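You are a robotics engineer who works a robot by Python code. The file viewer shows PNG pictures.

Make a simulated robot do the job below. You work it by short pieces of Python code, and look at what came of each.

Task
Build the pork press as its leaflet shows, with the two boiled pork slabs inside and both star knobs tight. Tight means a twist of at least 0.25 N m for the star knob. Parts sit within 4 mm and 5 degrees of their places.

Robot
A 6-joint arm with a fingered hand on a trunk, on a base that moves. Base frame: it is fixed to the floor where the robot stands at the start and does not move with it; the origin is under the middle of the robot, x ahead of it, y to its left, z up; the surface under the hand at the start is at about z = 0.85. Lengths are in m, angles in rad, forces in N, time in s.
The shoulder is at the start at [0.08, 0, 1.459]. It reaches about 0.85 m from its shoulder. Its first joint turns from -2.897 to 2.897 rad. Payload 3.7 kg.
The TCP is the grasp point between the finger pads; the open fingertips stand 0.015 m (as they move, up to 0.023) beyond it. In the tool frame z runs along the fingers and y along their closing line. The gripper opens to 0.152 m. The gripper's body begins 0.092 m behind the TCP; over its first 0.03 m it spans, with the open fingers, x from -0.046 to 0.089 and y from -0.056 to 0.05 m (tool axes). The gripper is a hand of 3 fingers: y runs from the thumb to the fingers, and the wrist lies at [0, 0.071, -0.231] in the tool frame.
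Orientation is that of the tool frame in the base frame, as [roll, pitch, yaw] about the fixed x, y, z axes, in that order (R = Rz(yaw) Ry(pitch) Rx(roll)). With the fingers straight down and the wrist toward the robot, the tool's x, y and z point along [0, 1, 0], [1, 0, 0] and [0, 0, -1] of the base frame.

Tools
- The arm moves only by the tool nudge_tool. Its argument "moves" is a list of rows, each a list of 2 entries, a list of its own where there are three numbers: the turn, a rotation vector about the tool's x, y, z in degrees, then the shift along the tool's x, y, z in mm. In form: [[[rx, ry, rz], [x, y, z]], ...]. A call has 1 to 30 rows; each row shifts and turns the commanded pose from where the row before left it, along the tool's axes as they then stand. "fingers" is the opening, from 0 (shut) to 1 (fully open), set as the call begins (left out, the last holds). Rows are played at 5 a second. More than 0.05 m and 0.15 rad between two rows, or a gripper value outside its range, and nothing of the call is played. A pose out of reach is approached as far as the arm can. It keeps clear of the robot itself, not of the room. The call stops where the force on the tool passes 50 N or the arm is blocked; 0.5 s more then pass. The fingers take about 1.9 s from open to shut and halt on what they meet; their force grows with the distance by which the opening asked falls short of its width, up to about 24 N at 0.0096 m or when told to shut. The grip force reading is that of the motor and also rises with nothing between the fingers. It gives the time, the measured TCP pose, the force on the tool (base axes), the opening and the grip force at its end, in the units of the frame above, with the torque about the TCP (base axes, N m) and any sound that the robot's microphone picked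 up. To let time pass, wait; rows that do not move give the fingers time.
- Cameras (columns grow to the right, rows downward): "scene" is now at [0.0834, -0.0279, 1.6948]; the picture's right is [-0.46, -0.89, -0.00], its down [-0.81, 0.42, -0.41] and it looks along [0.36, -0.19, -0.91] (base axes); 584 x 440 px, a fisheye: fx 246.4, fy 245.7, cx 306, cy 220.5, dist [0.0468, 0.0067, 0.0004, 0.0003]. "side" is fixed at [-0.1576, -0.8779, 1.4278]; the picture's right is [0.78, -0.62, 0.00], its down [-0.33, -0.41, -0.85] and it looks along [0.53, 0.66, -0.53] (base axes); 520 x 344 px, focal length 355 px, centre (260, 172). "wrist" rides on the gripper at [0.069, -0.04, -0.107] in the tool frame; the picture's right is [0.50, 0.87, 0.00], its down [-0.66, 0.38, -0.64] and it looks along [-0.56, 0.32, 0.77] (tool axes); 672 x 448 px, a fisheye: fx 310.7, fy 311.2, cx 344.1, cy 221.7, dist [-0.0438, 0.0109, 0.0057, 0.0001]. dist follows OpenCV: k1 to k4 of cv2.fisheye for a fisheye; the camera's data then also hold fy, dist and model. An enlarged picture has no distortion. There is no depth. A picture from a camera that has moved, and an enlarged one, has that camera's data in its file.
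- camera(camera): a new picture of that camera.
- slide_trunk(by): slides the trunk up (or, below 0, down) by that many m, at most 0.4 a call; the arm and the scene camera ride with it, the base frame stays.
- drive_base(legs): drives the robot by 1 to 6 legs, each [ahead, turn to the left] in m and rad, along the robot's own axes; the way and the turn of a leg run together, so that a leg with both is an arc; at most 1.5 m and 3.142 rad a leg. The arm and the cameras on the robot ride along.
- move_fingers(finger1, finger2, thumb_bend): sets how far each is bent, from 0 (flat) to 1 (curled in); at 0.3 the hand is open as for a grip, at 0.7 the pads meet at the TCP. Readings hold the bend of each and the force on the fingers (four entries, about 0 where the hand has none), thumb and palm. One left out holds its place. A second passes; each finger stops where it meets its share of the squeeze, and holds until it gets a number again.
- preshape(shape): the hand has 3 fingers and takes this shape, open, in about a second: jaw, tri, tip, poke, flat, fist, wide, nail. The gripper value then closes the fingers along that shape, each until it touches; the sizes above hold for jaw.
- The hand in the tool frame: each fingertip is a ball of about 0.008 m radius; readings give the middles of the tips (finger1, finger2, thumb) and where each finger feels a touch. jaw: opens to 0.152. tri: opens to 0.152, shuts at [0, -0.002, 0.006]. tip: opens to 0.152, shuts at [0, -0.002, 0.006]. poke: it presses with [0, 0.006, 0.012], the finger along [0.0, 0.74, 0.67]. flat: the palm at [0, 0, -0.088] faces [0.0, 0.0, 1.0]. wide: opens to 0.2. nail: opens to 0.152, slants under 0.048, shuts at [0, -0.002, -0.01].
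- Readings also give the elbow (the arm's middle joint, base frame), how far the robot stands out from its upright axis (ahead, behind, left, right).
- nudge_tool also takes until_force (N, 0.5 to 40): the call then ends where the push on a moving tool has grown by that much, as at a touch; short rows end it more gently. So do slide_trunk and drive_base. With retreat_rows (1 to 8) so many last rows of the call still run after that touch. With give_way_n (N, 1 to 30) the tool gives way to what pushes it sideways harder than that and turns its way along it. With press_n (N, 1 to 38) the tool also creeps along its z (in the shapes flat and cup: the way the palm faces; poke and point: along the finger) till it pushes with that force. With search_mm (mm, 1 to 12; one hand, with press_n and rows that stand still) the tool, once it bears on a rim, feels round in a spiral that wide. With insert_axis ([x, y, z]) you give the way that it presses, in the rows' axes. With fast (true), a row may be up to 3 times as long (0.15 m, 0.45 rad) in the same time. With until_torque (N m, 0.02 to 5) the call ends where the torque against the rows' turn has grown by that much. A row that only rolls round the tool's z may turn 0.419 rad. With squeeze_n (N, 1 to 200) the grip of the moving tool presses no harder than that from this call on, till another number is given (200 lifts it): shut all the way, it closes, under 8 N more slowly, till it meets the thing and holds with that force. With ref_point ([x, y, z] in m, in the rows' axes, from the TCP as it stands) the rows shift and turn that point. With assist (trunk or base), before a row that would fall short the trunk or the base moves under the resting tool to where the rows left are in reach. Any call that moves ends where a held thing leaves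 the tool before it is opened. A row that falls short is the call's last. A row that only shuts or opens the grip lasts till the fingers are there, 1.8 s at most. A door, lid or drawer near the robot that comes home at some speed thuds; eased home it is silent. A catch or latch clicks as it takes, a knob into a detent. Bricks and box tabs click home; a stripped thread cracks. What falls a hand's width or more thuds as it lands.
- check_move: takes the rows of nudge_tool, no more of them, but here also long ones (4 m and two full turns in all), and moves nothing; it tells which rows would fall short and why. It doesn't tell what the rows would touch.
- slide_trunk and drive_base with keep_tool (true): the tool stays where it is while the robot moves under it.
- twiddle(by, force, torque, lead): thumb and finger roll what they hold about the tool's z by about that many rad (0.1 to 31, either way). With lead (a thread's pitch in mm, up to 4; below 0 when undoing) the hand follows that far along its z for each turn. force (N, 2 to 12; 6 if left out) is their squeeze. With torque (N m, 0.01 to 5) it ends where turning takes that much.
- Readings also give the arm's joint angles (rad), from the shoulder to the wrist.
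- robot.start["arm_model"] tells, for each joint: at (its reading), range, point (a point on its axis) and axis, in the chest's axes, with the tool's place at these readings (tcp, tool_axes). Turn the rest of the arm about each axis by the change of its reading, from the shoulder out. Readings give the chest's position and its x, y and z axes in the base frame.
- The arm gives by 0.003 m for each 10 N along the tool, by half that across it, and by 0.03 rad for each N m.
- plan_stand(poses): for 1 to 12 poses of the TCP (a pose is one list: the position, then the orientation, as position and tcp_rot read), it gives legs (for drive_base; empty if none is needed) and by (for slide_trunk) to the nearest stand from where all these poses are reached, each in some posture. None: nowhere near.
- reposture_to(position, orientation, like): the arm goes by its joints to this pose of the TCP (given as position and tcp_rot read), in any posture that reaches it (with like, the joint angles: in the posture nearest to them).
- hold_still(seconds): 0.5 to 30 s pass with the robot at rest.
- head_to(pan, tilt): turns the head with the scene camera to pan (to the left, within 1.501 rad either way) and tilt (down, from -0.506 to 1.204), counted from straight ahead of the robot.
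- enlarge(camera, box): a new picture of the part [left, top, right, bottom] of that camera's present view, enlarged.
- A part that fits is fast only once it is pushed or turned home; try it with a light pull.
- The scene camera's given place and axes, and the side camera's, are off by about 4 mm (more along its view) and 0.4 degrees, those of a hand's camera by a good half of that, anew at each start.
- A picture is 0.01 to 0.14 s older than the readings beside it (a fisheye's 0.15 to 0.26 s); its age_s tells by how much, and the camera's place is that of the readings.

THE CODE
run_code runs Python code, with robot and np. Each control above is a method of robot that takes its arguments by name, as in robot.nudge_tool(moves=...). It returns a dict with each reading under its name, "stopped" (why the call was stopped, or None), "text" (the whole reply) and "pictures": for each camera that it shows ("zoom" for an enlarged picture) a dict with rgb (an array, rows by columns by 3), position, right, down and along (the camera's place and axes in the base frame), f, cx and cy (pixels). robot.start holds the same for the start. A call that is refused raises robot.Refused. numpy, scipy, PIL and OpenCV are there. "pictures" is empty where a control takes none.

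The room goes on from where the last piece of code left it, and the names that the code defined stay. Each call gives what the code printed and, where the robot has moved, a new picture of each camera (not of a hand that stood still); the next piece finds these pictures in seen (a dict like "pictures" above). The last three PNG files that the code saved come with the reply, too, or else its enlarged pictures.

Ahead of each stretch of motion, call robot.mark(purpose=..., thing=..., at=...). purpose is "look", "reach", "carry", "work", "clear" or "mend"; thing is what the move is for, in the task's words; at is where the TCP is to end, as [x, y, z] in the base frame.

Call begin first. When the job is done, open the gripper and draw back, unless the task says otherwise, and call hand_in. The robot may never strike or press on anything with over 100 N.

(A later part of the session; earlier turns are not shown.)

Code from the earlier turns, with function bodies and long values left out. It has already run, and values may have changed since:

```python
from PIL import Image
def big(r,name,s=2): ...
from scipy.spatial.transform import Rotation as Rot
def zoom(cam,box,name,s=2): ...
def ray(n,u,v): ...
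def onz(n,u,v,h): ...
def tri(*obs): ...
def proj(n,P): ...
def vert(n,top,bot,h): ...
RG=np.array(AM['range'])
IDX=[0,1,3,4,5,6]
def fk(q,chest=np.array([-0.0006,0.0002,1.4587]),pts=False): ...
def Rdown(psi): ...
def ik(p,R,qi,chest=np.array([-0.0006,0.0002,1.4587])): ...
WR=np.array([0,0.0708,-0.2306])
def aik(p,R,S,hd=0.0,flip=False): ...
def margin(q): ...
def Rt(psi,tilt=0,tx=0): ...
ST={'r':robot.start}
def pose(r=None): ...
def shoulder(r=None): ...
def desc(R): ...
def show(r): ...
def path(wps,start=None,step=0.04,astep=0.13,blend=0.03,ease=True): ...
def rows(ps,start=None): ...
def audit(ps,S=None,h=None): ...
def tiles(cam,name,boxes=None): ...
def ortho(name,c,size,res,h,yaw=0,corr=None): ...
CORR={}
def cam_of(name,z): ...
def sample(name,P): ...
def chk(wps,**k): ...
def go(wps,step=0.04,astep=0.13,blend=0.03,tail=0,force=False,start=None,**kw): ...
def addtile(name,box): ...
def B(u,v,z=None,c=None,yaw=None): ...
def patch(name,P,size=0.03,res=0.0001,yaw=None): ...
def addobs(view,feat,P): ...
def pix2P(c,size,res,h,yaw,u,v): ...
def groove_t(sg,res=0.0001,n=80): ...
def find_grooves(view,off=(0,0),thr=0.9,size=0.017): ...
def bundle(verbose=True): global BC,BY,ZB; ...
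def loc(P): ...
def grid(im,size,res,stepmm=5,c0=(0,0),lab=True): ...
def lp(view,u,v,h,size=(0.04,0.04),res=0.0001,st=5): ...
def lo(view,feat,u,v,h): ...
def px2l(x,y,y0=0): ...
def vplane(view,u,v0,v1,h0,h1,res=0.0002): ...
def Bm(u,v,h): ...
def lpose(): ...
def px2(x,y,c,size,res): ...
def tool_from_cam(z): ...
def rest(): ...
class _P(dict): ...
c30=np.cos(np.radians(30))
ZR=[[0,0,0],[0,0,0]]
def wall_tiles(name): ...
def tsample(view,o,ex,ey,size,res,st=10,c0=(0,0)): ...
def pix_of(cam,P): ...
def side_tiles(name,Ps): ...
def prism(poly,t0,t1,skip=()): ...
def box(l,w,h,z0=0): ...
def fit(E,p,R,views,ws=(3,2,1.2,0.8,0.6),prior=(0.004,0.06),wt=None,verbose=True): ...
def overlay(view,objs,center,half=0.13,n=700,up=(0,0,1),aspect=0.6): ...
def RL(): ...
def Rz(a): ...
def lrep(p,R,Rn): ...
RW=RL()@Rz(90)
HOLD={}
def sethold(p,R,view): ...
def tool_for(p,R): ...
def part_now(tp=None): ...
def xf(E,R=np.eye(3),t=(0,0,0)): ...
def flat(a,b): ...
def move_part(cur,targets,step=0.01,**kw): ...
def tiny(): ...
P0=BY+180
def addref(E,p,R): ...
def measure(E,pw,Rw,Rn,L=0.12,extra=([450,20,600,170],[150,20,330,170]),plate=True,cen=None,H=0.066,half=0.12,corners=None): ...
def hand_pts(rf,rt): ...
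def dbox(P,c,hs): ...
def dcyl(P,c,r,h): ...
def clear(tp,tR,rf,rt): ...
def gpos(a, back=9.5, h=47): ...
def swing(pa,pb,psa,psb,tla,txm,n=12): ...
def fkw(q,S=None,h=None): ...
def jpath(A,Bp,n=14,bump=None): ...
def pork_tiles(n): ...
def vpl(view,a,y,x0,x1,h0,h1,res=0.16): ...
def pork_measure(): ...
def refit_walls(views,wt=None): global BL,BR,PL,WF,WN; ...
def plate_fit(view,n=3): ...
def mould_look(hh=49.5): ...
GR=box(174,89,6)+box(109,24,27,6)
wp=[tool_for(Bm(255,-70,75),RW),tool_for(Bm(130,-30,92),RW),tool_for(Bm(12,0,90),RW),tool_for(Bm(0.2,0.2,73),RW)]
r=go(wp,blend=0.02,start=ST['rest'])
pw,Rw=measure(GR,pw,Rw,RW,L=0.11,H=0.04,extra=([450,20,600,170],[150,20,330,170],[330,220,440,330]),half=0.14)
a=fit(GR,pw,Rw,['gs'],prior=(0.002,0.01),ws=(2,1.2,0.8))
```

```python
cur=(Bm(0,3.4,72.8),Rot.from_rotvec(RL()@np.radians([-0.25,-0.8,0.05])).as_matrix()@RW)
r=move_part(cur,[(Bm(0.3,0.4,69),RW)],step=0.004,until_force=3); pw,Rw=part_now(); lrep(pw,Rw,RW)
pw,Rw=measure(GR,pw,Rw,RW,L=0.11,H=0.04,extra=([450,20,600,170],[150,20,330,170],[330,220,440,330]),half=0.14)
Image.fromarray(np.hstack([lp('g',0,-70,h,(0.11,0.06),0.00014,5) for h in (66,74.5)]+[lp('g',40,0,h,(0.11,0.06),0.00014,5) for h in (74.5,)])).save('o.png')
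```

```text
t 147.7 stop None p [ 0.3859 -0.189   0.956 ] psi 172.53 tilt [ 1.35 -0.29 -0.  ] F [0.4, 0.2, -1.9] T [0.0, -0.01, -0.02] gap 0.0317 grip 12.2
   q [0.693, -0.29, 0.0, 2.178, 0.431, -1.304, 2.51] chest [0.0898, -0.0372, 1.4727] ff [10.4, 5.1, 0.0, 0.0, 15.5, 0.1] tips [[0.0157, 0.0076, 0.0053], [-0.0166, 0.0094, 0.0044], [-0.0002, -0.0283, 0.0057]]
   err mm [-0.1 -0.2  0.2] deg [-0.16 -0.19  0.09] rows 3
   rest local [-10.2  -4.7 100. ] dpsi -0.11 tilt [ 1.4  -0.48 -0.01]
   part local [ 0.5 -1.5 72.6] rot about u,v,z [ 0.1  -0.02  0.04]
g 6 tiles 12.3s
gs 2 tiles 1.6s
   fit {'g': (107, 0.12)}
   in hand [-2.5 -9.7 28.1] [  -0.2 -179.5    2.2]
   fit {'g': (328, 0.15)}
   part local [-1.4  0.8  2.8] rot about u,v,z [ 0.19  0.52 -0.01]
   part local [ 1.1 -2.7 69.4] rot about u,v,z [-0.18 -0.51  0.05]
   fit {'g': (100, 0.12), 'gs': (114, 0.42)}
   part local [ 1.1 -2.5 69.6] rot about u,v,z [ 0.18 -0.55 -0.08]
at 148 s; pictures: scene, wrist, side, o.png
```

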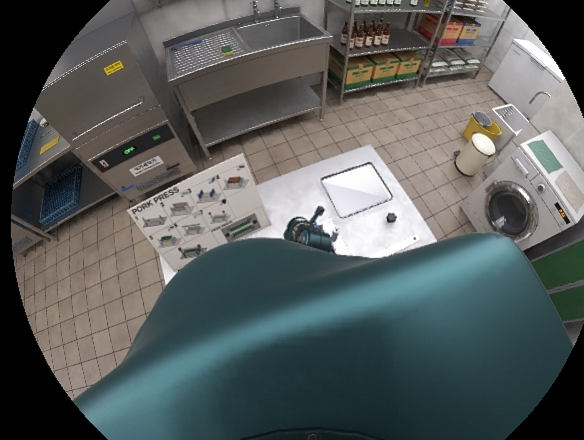

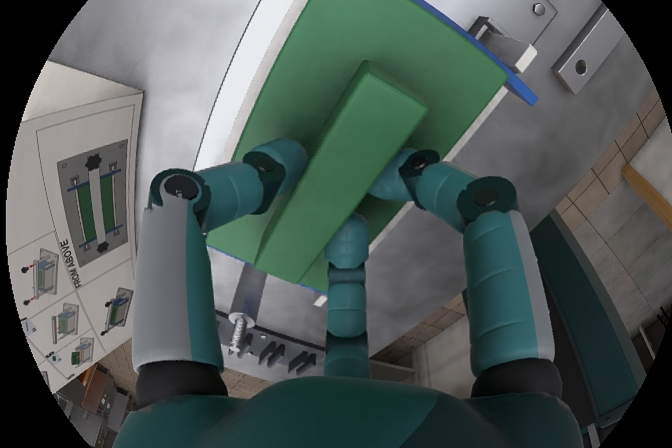

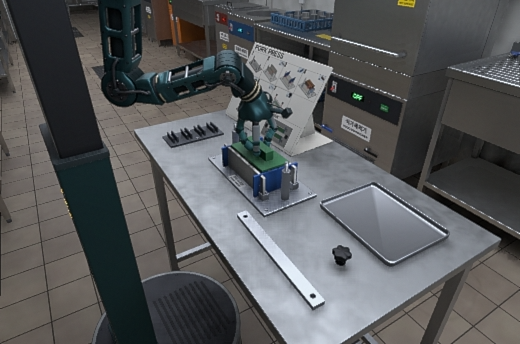

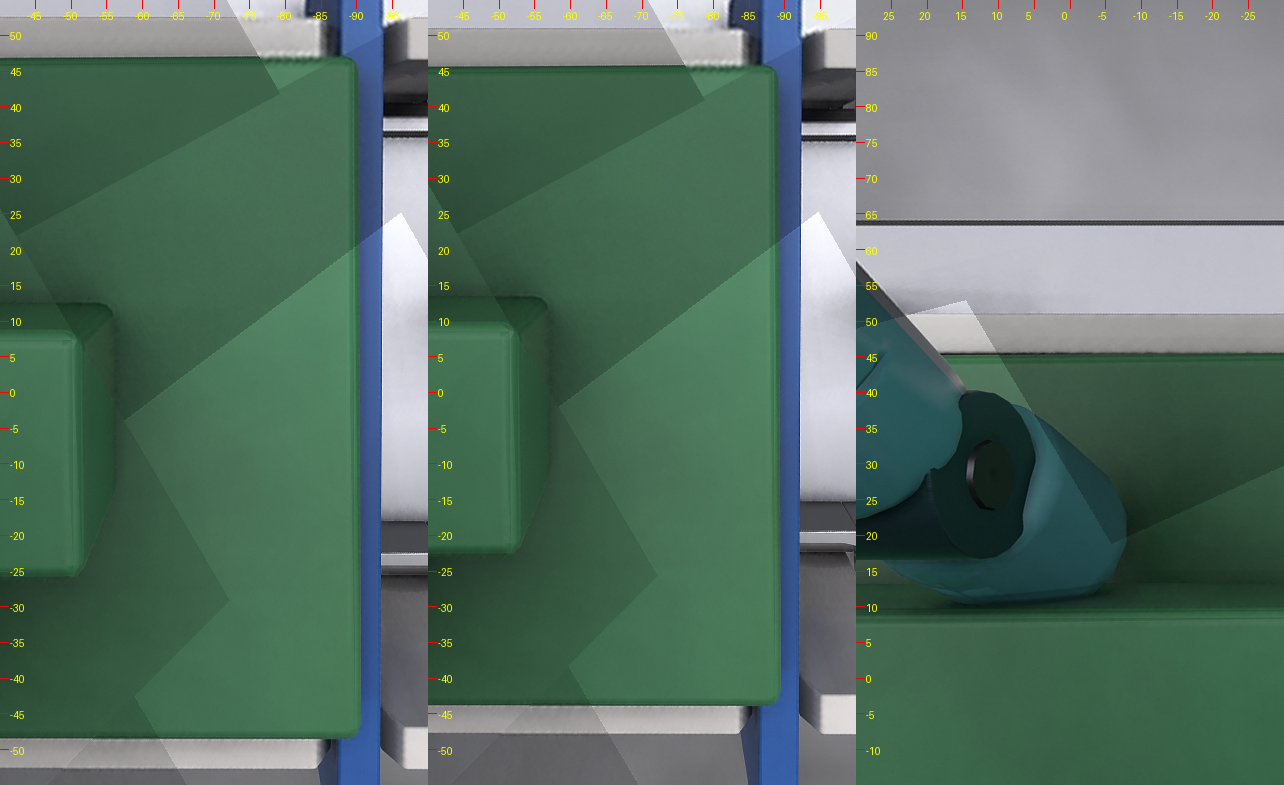

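```python
def gaps(h=74.5):
    rest(); tiles('wrist','g',[[350,0,520,110],[300,0,600,40],[200,210,330,330],[60,0,620,340],[450,20,600,170],[150,20,330,170]]); plate_fit('g')
    Image.fromarray(np.hstack([lp('g',0,-75,hh,(0.11,0.05),0.00016,5) for hh in (66,h)])).save('o.png')
r=show(robot.nudge_tool(moves=[[[0,0,0],[-0.5,0.1,0.3]]]*3)); gaps(73.5)
```

```text
t 148.8 stop None p [ 0.3853 -0.1871  0.9547] psi 172.53 tilt [ 1.35 -0.46 -0.01] F [0.6, 0.8, -2.4] T [0.0, 0.02, -0.02] gap 0.0317 grip 12.0
   q [0.689, -0.295, 0.0, 2.175, 0.429, -1.293, 2.508] chest [0.0899, -0.0374, 1.4727] ff [10.3, 5.1, 0.0, 0.0, 15.6, 0.1] tips [[0.0157, 0.0076, 0.0053], [-0.0166, 0.0094, 0.0044], [-0.0002, -0.0283, 0.0057]]
   rest local [-11.5  -3.5  97.7] dpsi -0.13 tilt [ 1.36 -0.5  -0.01]
g 6 tiles 13.3s
   fit {'g': (347, 0.14)}
   part local [-1.9  0.4  2.7] rot about u,v,z [ 0.25  0.46 -0.02]
at 149 s; pictures: scene, wrist, side, o.png
```

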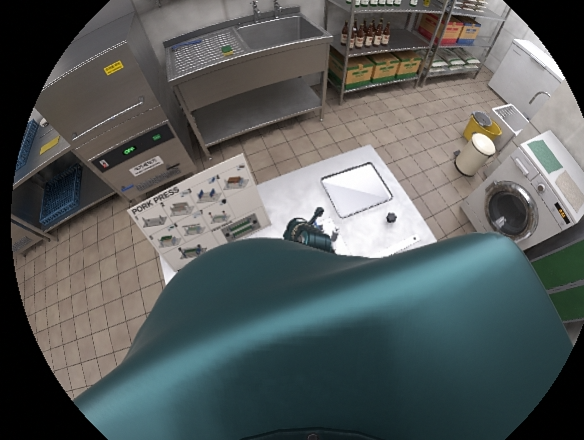

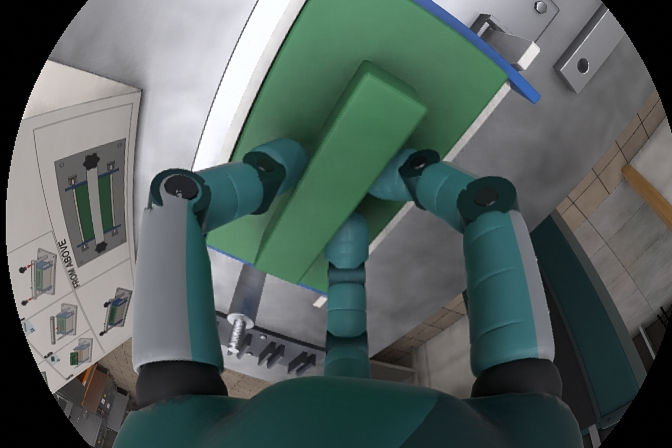

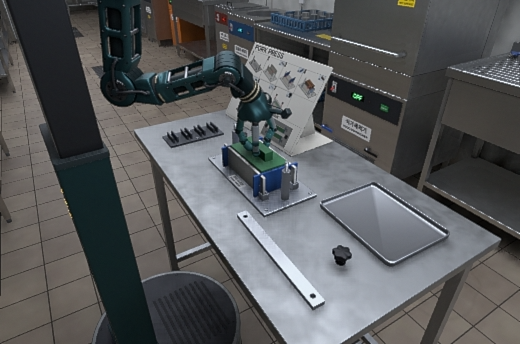

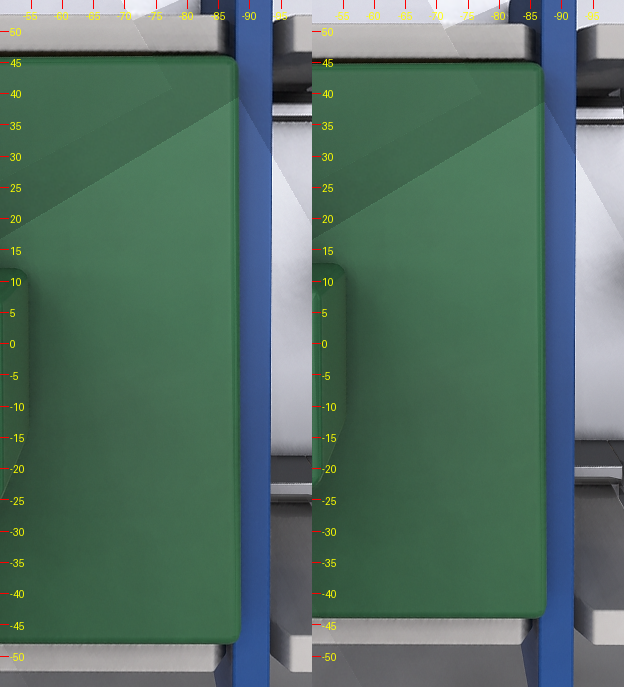

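```python
r=show(robot.nudge_tool(moves=[[[0,0,0],[-0.45,0,0]]]*2))
r=show(robot.slide_trunk(by=-0.020,until_force=5)); print(r.get('mean force'))
pw,Rw=part_now(); lrep(pw,Rw,RW)
side_tiles('gs',[Bm(u,v,h) for u in (-50,50) for v in (-90,90) for h in (50,90)])
a=fit(GR,pw-[0,0,0.002],Rw,['gs'],prior=(0.002,0.01),ws=(2,1.2,0.8)); lrep(*a,RW)
Image.fromarray(overlay('gs',[(GR,Bm(0,0,51),RW)],Bm(0,0,60),0.11,900,aspect=0.7)).save('o.png')
```

```text
t 149.7 stop None p [ 0.3855 -0.1858  0.9543] psi 172.42 tilt [ 1.52 -0.23 -0.  ] F [1.2, -0.4, -1.0] T [-0.02, 0.02, 0.01] gap 0.0317 grip 12.3
   q [0.681, -0.298, 0.0, 2.18, 0.426, -1.292, 2.515] chest [0.0898, -0.0372, 1.4727] ff [10.4, 5.1, 0.1, 0.0, 15.5, 0.0] tips [[0.0157, 0.0076, 0.0053], [-0.0166, 0.0094, 0.0044], [-0.0002, -0.0283, 0.0057]]
t 151.6 stop the force on the tool changed by as much as was asked; the commanded pose is now the measured one p [ 0.3853 -0.1865  0.9388] psi 172.47 tilt [ 1.41 -0.34 -0.  ] F [0.7, -0.9, -0.7] T [0.05, -0.02, 0.02] gap 0.0318 grip 12.5
   q [0.682, -0.297, 0.0, 2.18, 0.426, -1.293, 2.517] chest [0.0905, -0.0371, 1.4573] ff [10.3, 5.4, 0.1, 0.1, 15.9, 0.0] tips [[0.0157, 0.0076, 0.0053], [-0.0166, 0.0094, 0.0044], [-0.0002, -0.0283, 0.0057]]
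None
   rest local [-11.3  -1.5  80.8] dpsi -0.16 tilt [ 1.38 -0.44 -0.01]
   part local [-0.9  1.1 53. ] rot about u,v,z [-0.03  0.03 -0.  ]
gs 2 tiles 1.5s
   fit {'gs': (84, 0.15)}
   part local [-0.3 -0.2 51.7] rot about u,v,z [-0.29 -1.17 -0.06]
at 152 s; pictures: scene, wrist, side, o.png
```

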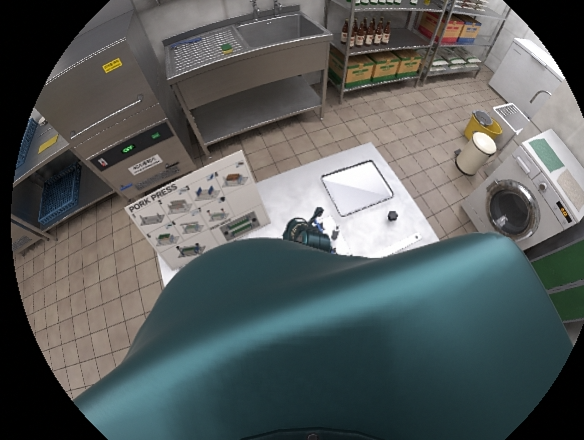

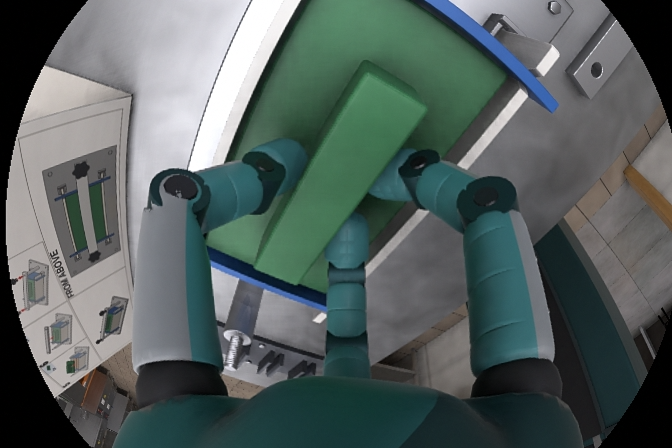

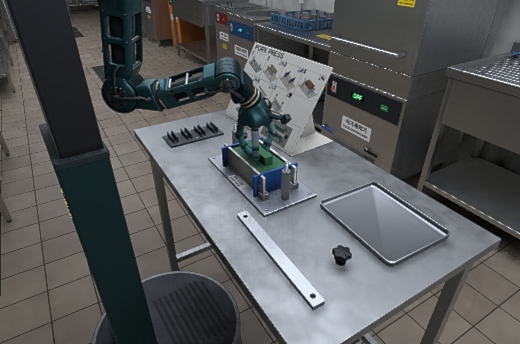

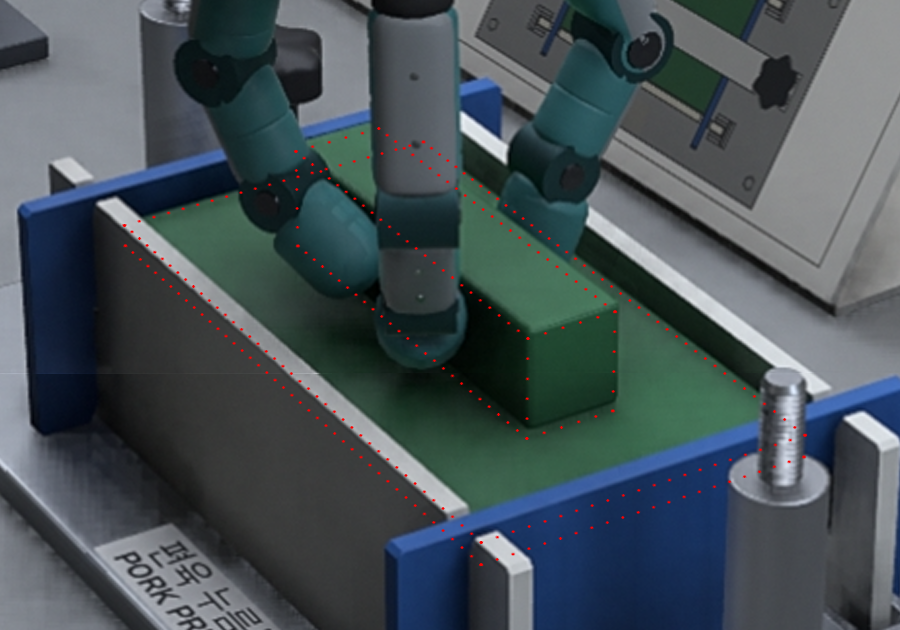

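```python
robot.mark(purpose='clear',thing='green plate',at=Bm(-11,0,135).tolist())
r=show(robot.nudge_tool(moves=[ZR],fingers=0.34)); p,R=rest()
BARC=(Bm(-132.9,-289.5,-8),RW@Rz(-1.5))
GBar=gpos(BARC,7.0,8)
robot.mark(purpose='reach',thing='bar',at=GBar.tolist())
r=go([(p+[0,0,0.05],R),(Bm(-70,-150,140),Rt(P0-1)),(GBar+[0.005,0.02,0.085],Rt(P0-1.5)),(GBar+[0,0,0.035],Rt(P0-1.5))],start=(p,R),step=0.045,blend=0.02); rest()
side_tiles('gs',[Bm(u,v,h) for u in (-50,50) for v in (-140,140) for h in (50,115)])
GRN=fit(GR,Bm(0,0,52),RW,['gs'],prior=(0.001,0.01),ws=(2,1.2,0.8)); lrep(*GRN,RW)
def vuv(view,v,u0,u1,h0,h1,res=0.1,st=5):
    U,H=np.meshgrid(np.arange(u0,u1,res)+res/2,np.arange(h1,h0,-res)-res/2)
    P=Bm(0,0,0)+np.stack([U,U*0+v,H],-1)/1000@RL().T
    return grid(sample(view,P),None,res/1000,st,((h0+h1)/2,-(u0+u1)/2))
Image.fromarray(np.hstack([vuv('gs',-54.5,-25,25,50,100),lp('gs',0,-138,86,(0.05,0.05),0.0001),lp('gs',0,138,86,(0.05,0.05),0.0001)])).save('o.png')
```

```text
t 153.0 stop None p [ 0.3852 -0.1864  0.9388] psi 172.47 tilt [ 1.47 -0.4  -0.01] F [0.2, -0.7, 0.5] T [-0.01, 0.04, -0.01] gap 0.0528 grip 0.1
   q [0.681, -0.297, 0.0, 2.178, 0.426, -1.292, 2.517] chest [0.0901, -0.0369, 1.4573] ff [0.1, 0.0, 0.0, 0.0, 0.0, 0.0] tips [[0.0298, 0.0168, 0.0051], [-0.029, 0.0168, 0.0065], [0.0001, -0.0346, 0.0057]]
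   rest local [-11.3  -1.5  80.7] dpsi -0.16 tilt [ 1.41 -0.41 -0.01]
t 155.6 stop None p [ 0.2186 -0.4577  0.9025] psi 171.22 tilt [-0.15  0.06 -0.  ] F [-0.2, -0.5, 0.0] T [0.0, 0.01, -0.04] gap 0.0525 grip 0.0
   q [1.539, 0.316, 0.0, 1.346, 0.693, -1.576, 1.707] chest [0.0903, -0.037, 1.4573] ff [0.0, 0.1, 0.0, 0.1, 0.0, 0.1] tips [[0.0298, 0.0168, 0.0051], [-0.029, 0.0168, 0.0065], [0.0001, -0.0346, 0.0057]]
   err mm [-1.5 -2.3  2. ] deg [-0.03  0.16  0.05] rows 11
   rest local [-142.2 -291.8   45.1] dpsi -1.54 tilt [-0.04 -0.13  0.  ]
gs 4 tiles 2.6s
   fit {'gs': (41, 0.12)}
   part local [ 0.6 -0.5 52.2] rot about u,v,z [-0.04 -0.3   0.27]
at 156 s; pictures: scene, wrist, side, o.png
```

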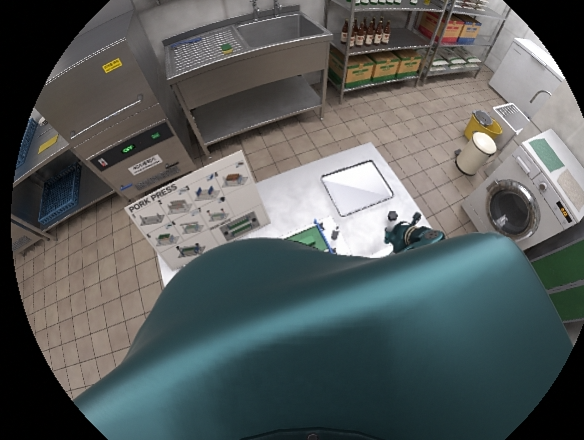

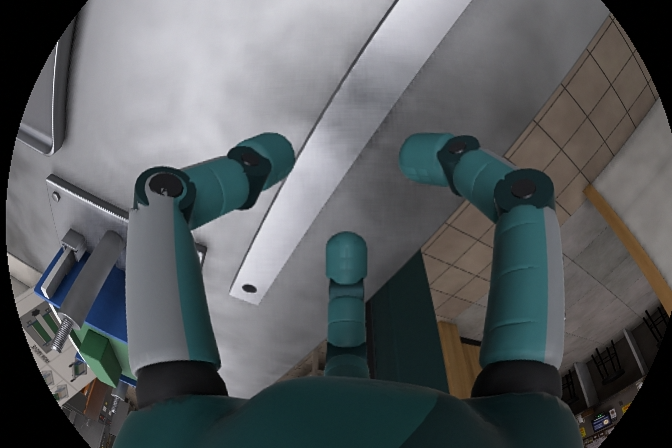

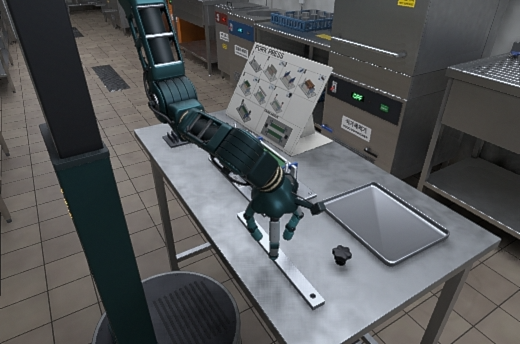

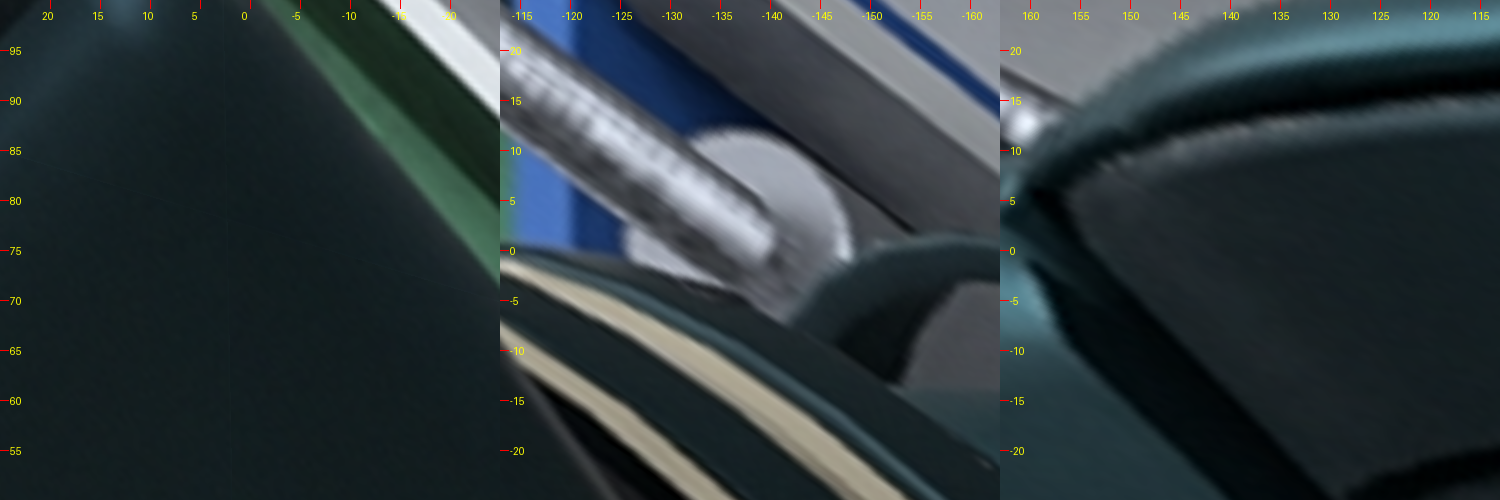

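```python
r=show(robot.preshape(shape='nail')); print(r['bend'])
p,R=rest()
r=go([(p+[0.001,0.0005,-0.018],R)],start=(p,R),step=0.003,fingers=0.33,tail=2); print(r['bend']); tp,tR=rest()
BAR=box(316,28,10)
def circ(x,z,rad,n=12):
    P=[np.array([x+rad*np.cos(t),rad*np.sin(t),z]) for t in np.linspace(0,2*np.pi,n+1)]; return [flat(a,b) for a,b in zip(P[:-1],P[1:])]
BAR+=circ(138,10,6.5,7)+circ(-138,10,6.5,7)
def bar_tiles(n): tiles('wrist',n,[[350,0,520,110],[300,0,600,40],[200,230,330,350],[280,80,460,240],[220,120,360,290],[60,0,620,340],[380,0,672,20]])
bar_tiles('g'); CORR.pop('@g',None); side_tiles('gs',[tp+[x,y,z] for x in (-.05,.05) for y in (-.05,.05) for z in (-0.04,.03)])
pw,Rw=fit(BAR,*BARC,['g'],prior=(0.002,0.005)); lrep(pw,Rw,RW)
Image.fromarray(np.hstack([overlay('g',[(BAR,pw,Rw)],pw+[0,0,0.01],0.2,800,up=(-1,0,0),aspect=0.75),overlay('gs',[],tp+[0,0,-0.01],0.06,800,aspect=0.75)])).save('o.png')
```

```text
t 156.5 stop None p [ 0.2188 -0.4574  0.9026] psi 171.22 tilt [-0.03  0.17 -0.  ] F [-1.0, 0.1, 0.3] T [-0.01, 0.02, -0.01] gap 0.1425 grip 0.1
   q [1.539, 0.314, 0.0, 1.349, 0.693, -1.576, 1.707] chest [0.0901, -0.0371, 1.4573] ff [0.1, 0.0, 0.0, 0.0, 0.0, 0.1] tips [[0.0709, 0.0424, 0.0067], [-0.0719, 0.0412, 0.0073], [-0.0003, -0.0831, 0.0071]]
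[0.31, 0.31, 0.33]
   rest local [-142.  -291.5   45.1] dpsi -1.55 tilt [-0.02 -0.03  0.  ]
t 159.0 stop None p [ 0.2212 -0.4565  0.8822] psi 171.22 tilt [-0.03  0.17 -0.  ] F [-0.4, 0.3, -1.1] T [-0.03, -0.05, 0.03] gap 0.0476 grip 0.1
   q [1.532, 0.314, 0.0, 1.272, 0.695, -1.513, 1.665] chest [0.0901, -0.0371, 1.4573] ff [0.0, 0.0, 0.1, 0.0, 0.0, 0.0] tips [[0.0263, 0.0152, -0.0103], [-0.0261, 0.0149, -0.0107], [0.0002, -0.0324, -0.0052]]
   err mm [ 2.4  0.2 -2.4] deg [-0.19  0.05  0.1 ] rows 10
[0.63, 0.63, 0.49]
   rest local [-138.8 -289.7   25.7] dpsi -1.45 tilt [-0.08 -0.07  0.  ]
g 7 tiles 13.8s
gs 2 tiles 1.5s
   fit {'g': (17, 0.2)}
   part local [-132.5 -289.5   -8. ] rot about u,v,z [-0.02 -0.03 -1.65]
at 159 s; pictures: scene, wrist, side, o.png
```

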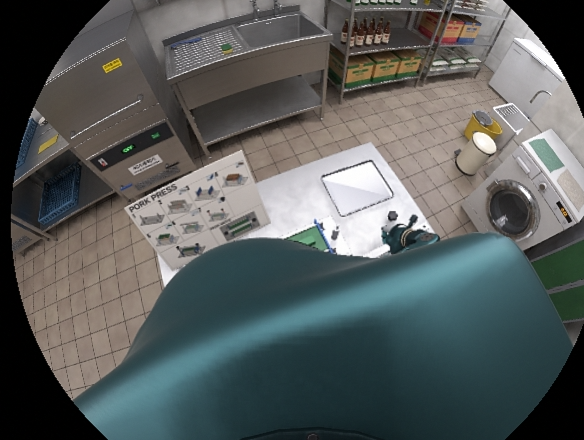

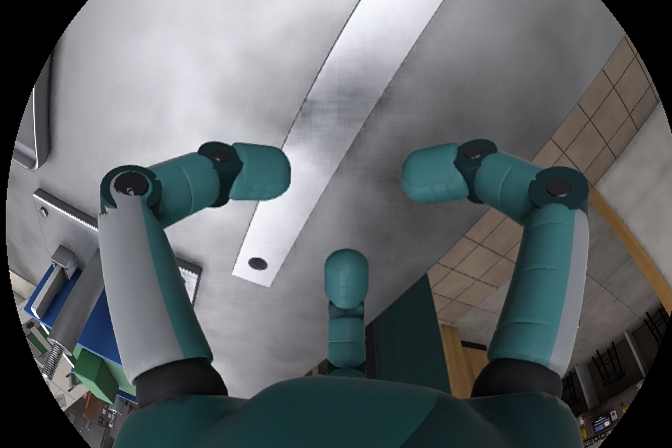

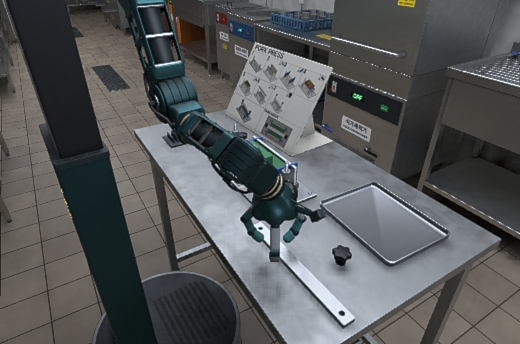

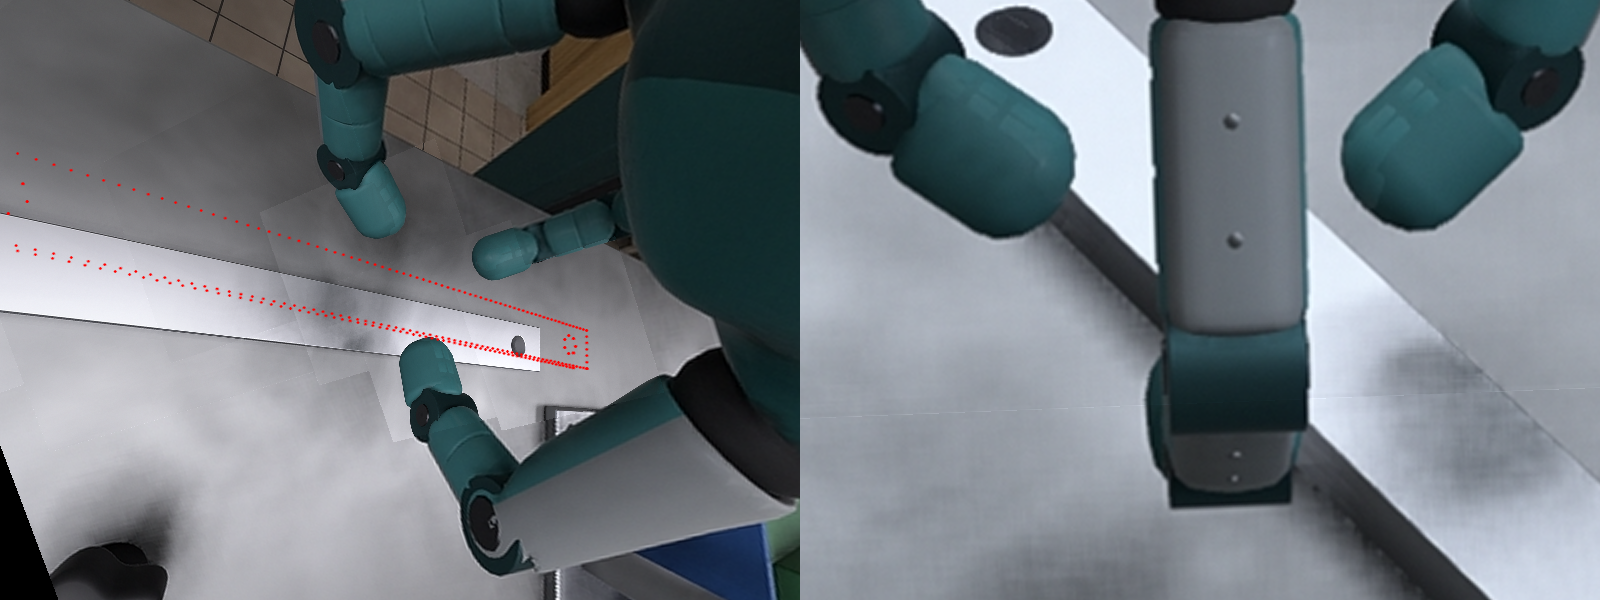

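```python
print(r['text'])
tiles('side','gb',[[x,y,x+86,y+57] for x,y in [(230,200),(250,235),(280,265),(300,287)]])
Image.fromarray(np.vstack([lp(v,-115,-335,2,(0.12,0.40),0.0003,10) for v in ('g','gb')])).save('o.png')
```

```text
clock: 159.0
position: [0.2212, -0.4565, 0.8822]
tcp_rot: [3.141, -0.003, -1.724]
ft_force: [-0.4, 0.3, -1.1]
mean force: [0.32, 0.19, 0.08]
ft_torque: [-0.03, -0.05, 0.03]
finger_gap: 0.0476
grasp_force: 0.1
shape: nail
bend: [0.63, 0.63, 0.49]
finger forces: [0.0, 0.0, 0.1, 0.0, 0.0, 0.0]
fingertips: [[0.0263, 0.0152, -0.0103], [-0.0261, 0.0149, -0.0107], [0.0002, -0.0324, -0.0052]]
joint angles: [1.532, 0.314, 0.0, 1.272, 0.695, -1.513, 1.665]
elbow: [0.1635, -0.181, 1.1429]
joints allow a turn about the tool's z of: [1.047, -4.887]
trunk travel left (down, up): [-0.82, 0.02]
robot x, y, heading: [0.0888, -0.0354, -0.086]
stands out: [0.268, 0.268, 0.304, 0.504]
chest position: [0.0901, -0.0371, 1.4573]
chest axes: [[0.9965, -0.0842, 0.0], [0.0842, 0.9965, 0.0001], [0.0, -0.0001, 1.0]]
head pan, tilt: [-0.476, 1.15]
gb 4 tiles 3.8s
at 159 s; pictures: o.png
```

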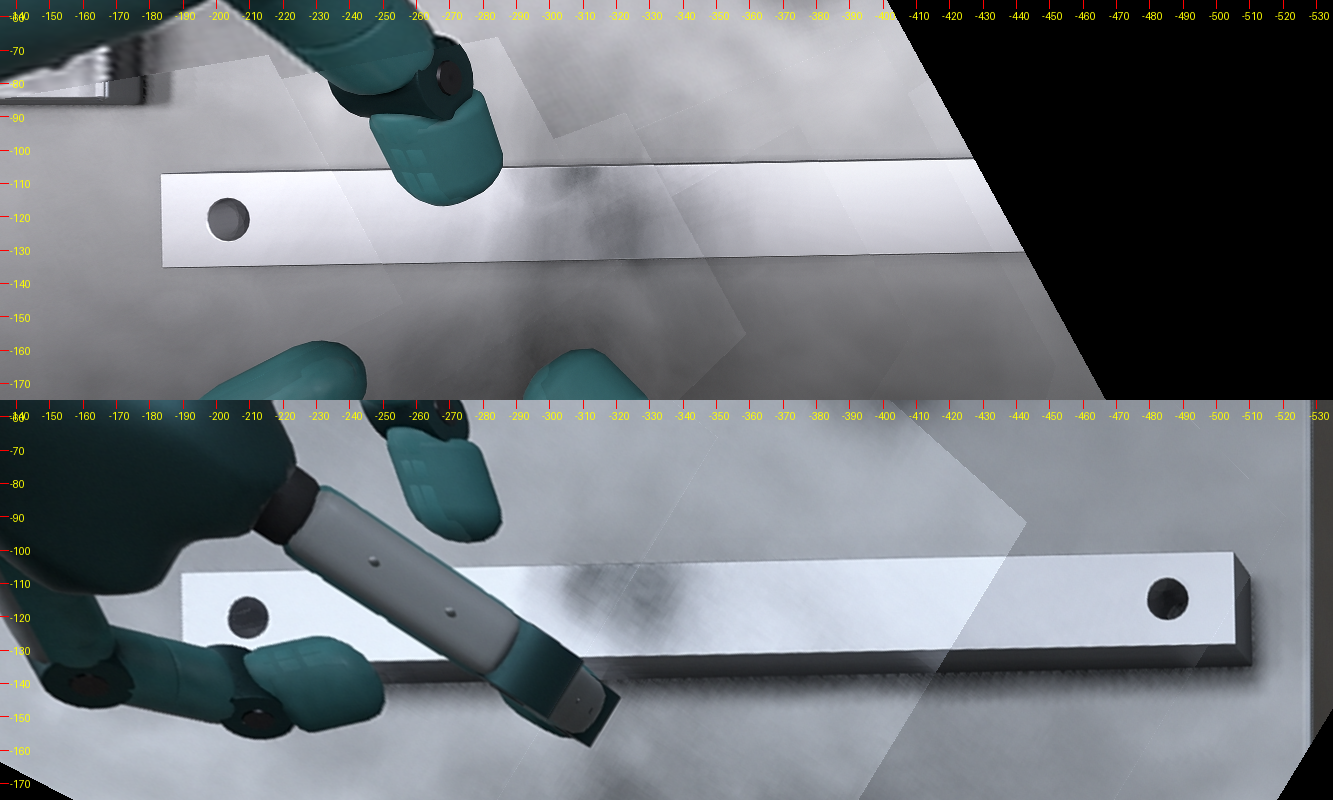

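```python
r=show(robot.hold_still(seconds=0.5)); rest()
bar_tiles('g'); CORR.pop('@g',None)
tiles('side','gb',[[x,y,x+86,y+57] for x,y in [(230,200),(250,235),(280,265),(300,287)]])
Image.fromarray(np.vstack([lp(v,-115,-345,2,(0.08,0.40),0.0003,10) for v in ('g','gb')])).save('o.png')
```

```text
t 159.5 stop None p [ 0.2212 -0.4564  0.8822] psi 171.22 tilt [-0.03  0.17 -0.  ] F [-0.4, 0.1, 0.0] T [0.01, 0.01, 0.01] gap 0.0496 grip 0.0
   q [1.532, 0.314, 0.0, 1.272, 0.695, -1.513, 1.665] chest [0.0901, -0.0371, 1.4573] ff [0.0, 0.0, 0.1, 0.0, 0.0, 0.1] tips [[0.0291, 0.0176, -0.0085], [-0.0285, 0.0166, -0.0086], [-0.0011, -0.0325, -0.0082]]
   rest local [-138.8 -289.6   25.7] dpsi -1.45 tilt [-0.08 -0.07  0.  ]
g 7 tiles 20.1s
gb 4 tiles 5.1s
at 159 s; pictures: scene, wrist, side, o.png
```

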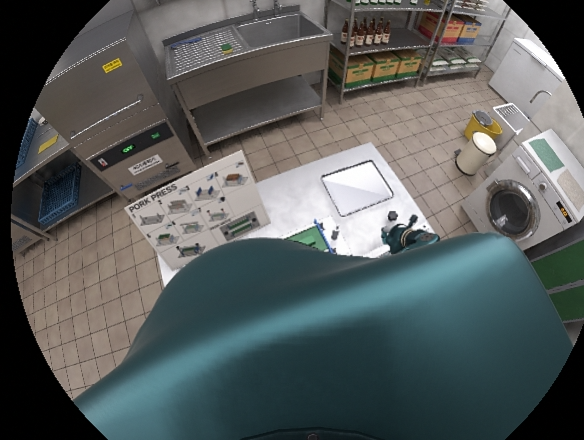

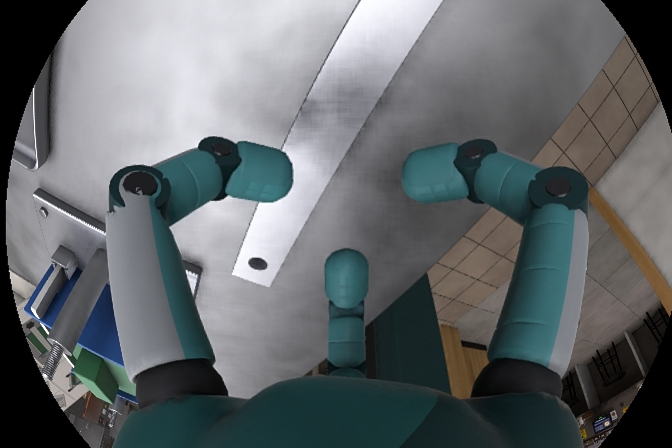

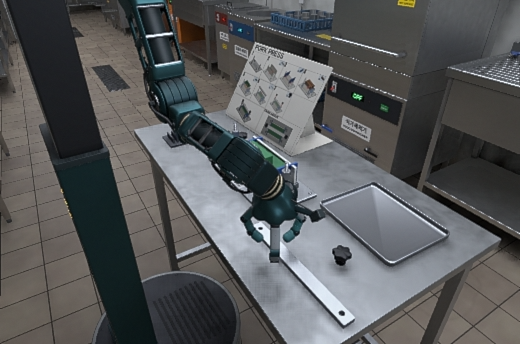

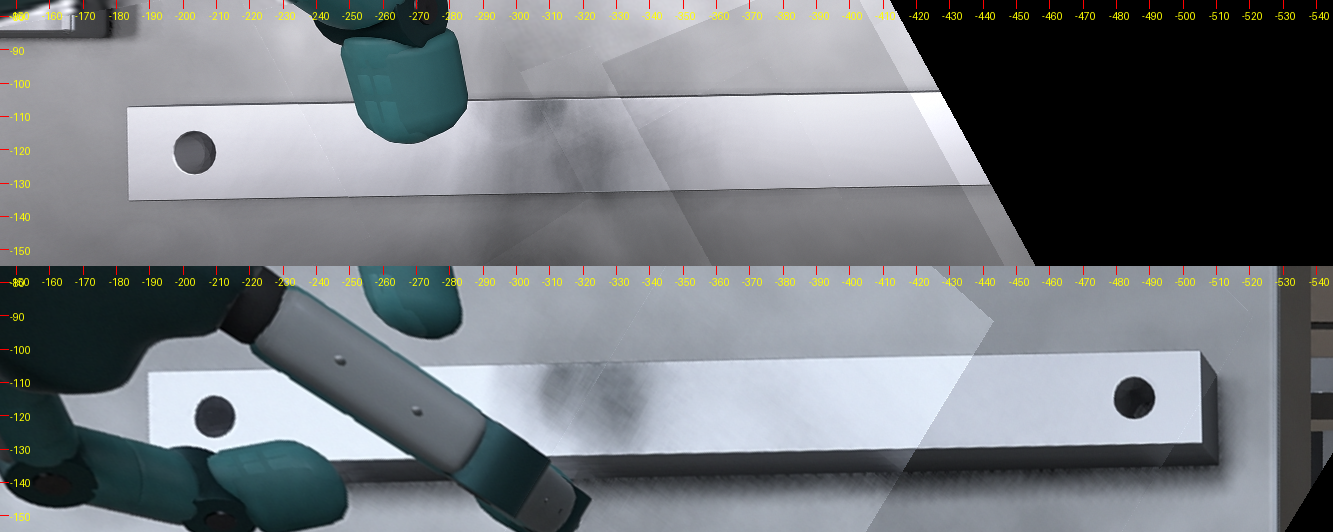

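```python
tp,tR=ST['rest']
side_tiles('gs',[tp+[x,y,z] for x in (-.05,.05) for y in (-.05,.05) for z in (-0.02,.02)])
def tsample2(view,o,ex,ey,size,res,st=10,c0=(0,0)):
    U,V=np.meshgrid((np.arange(int(size[0]/res))+.5)*res-size[0]/2,size[1]/2-(np.arange(int(size[1]/res))+.5)*res)
    P=(np.array(o)+U[...,None]*np.array(ex)+V[...,None]*np.array(ey))/1000
    return grid(sample(view,P@ST['rest'][1].T+ST['rest'][0]),None,res/1000,st,c0)
f2=np.array([-c30,.5,0])
Image.fromarray(np.vstack([np.hstack([tsample2('gs',[0,-35,-10],[0,-1,0],[0,0,-1],(50,50),0.1,5,(10,-35)),tsample2('gs',35*f2+[0,0,-10],-f2,[0,0,-1],(50,50),0.1,5,(10,35)),tsample2('g',[0,-8,-6],[-1,0,0],[0,1,0],(100,100),0.2,5,(-8,0))])])).save('o.png')
```

```text
gs 2 tiles 2.9s
at 159 s; pictures: o.png
```

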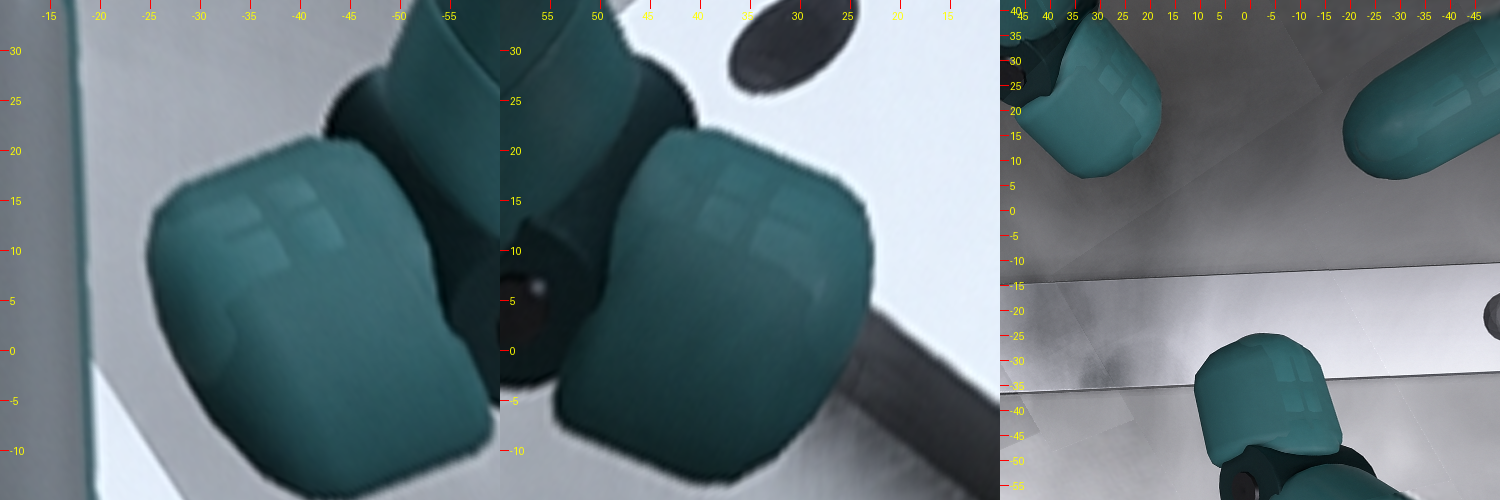

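```python
BARC=(Bm(-117.6,-346.5,-8),RW@Rz(1.15)); GBar=gpos(BARC,8.3,11)
robot.mark(purpose='reach',thing='bar',at=gpos(BARC,8.3,-6).tolist())
r=go([(GBar+[0,0.004,0.008],Rt(P0+1.15)),(GBar,Rt(P0+1.15))],start=ST['rest'],step=0.02,blend=0.005); tp,tR=rest()
bar_tiles('g'); CORR.pop('@g',None)
pw,Rw=fit(BAR,*BARC,['g'],prior=(0.003,0.005),ws=(4,3,2,1.2,0.8)); lrep(pw,Rw,RW); sethold(pw,Rw,'g')
Image.fromarray(tsample2('g',[-40,-8,HOLD['p'][2]*1000-10],[-1,0,0],[0,1,0],(260,70),0.2,5,(-8,-40))).save('o.png')
```

```text
t 161.0 stop None p [ 0.2275 -0.513   0.8678] psi 173.57 tilt [ 0.15 -0.17 -0.  ] F [-0.3, 0.1, 0.1] T [0.03, -0.02, 0.01] gap 0.0496 grip 0.0
   q [1.517, 0.574, 0.0, 0.782, 0.719, -1.354, 1.494] chest [0.0901, -0.0367, 1.4573] ff [0.1, 0.1, 0.1, 0.1, 0.1, 0.1] tips [[0.0291, 0.0176, -0.0085], [-0.0285, 0.0166, -0.0086], [-0.0011, -0.0325, -0.0082]]
   err mm [ 0.8  1.  -0.7] deg [ 0.15 -0.17 -0.25] rows 5
   rest local [-125.6 -347.6   11.4] dpsi 0.94 tilt [ 0.12 -0.15 -0.  ]
g 7 tiles 17.1s
   fit {'g': (163, 0.29)}
   part local [-121.1 -336.9  -13.7] rot about u,v,z [0.86 1.07 0.61]
   in hand [-10.6  -4.6  25.1] [ -0.5 179.3  -1.9]
at 161 s; pictures: scene, wrist, side, o.png
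```

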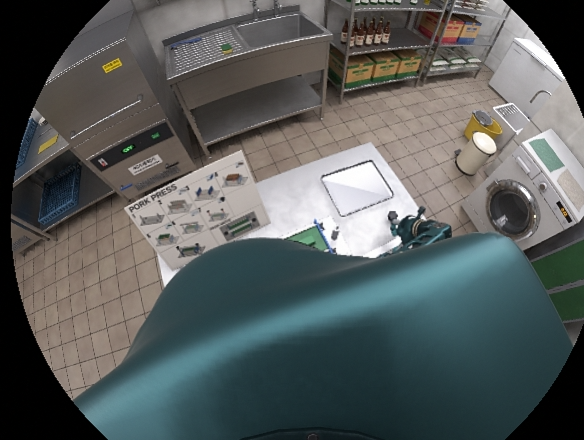

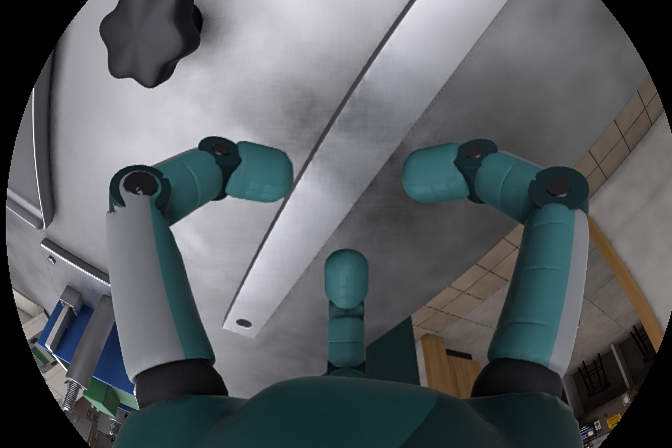

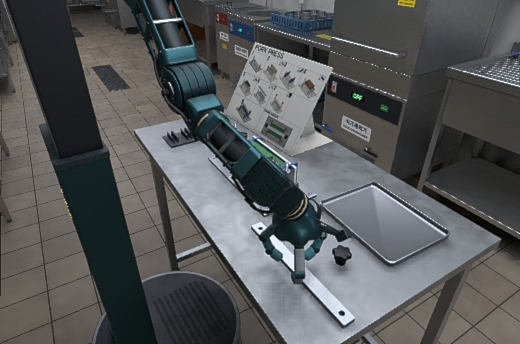

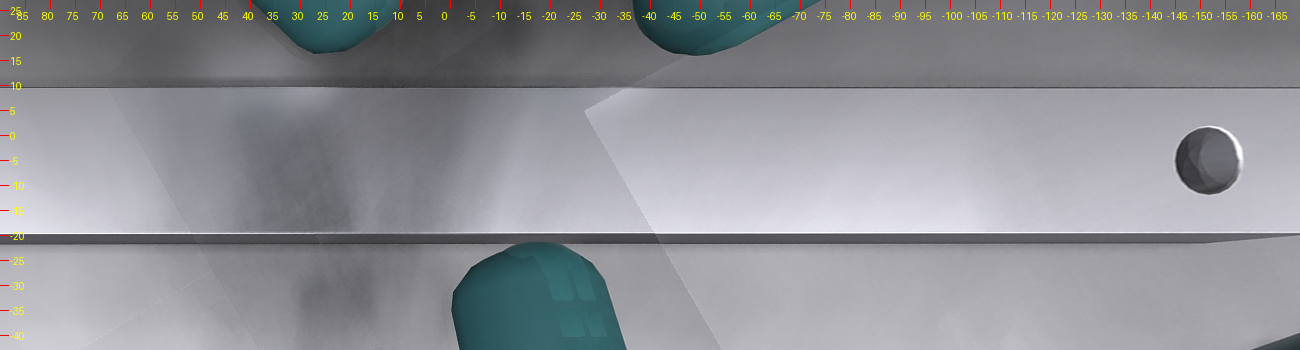

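```python
for c in ['scene','side','wrist']:
    r=robot.camera(camera=c); im=Image.fromarray(r['pictures'][c]['rgb']); im.resize((im.width*2,im.height*2),Image.BICUBIC).save(c+'_now.png')
print(RG, IDX, WR)
print(BAR[:3], BARC)
```

```text
[[-2.8623  2.8623]
 [-1.1519  2.1642]
 [ 0.      0.    ]
 [ 0.0349  2.5656]
 [-2.8623  2.8623]
 [-2.0071  0.9599]
 [-3.002   3.002 ]] [0, 1, 3, 4, 5, 6] [ 0.      0.0708 -0.2306]
[(array([-0.158, -0.014,  0.   ]), array([ 0.158, -0.014,  0.   ]), array([ 0., -1.,  0.]), array([ 0.,  0., -1.])), (array([-0.158,  0.014,  0.   ]), array([0.158, 0.014, 0.   ]), array([0., 1., 0.]), array([ 0.,  0., -1.])), (array([-0.158, -0.014,  0.   ]), array([-0.158,  0.014,  0.   ]), array([-1.,  0., -0.]), array([ 0.,  0., -1.]))] (array([ 0.235 , -0.5149,  0.8495]), array([[ 0.1077, -0.9942,  0.    ],
       [ 0.9942,  0.1077,  0.    ],
       [ 0.    ,  0.    ,  1.    ]]))
at 161 s; pictures: scene_now.png, side_now.png, wrist_now.png
```

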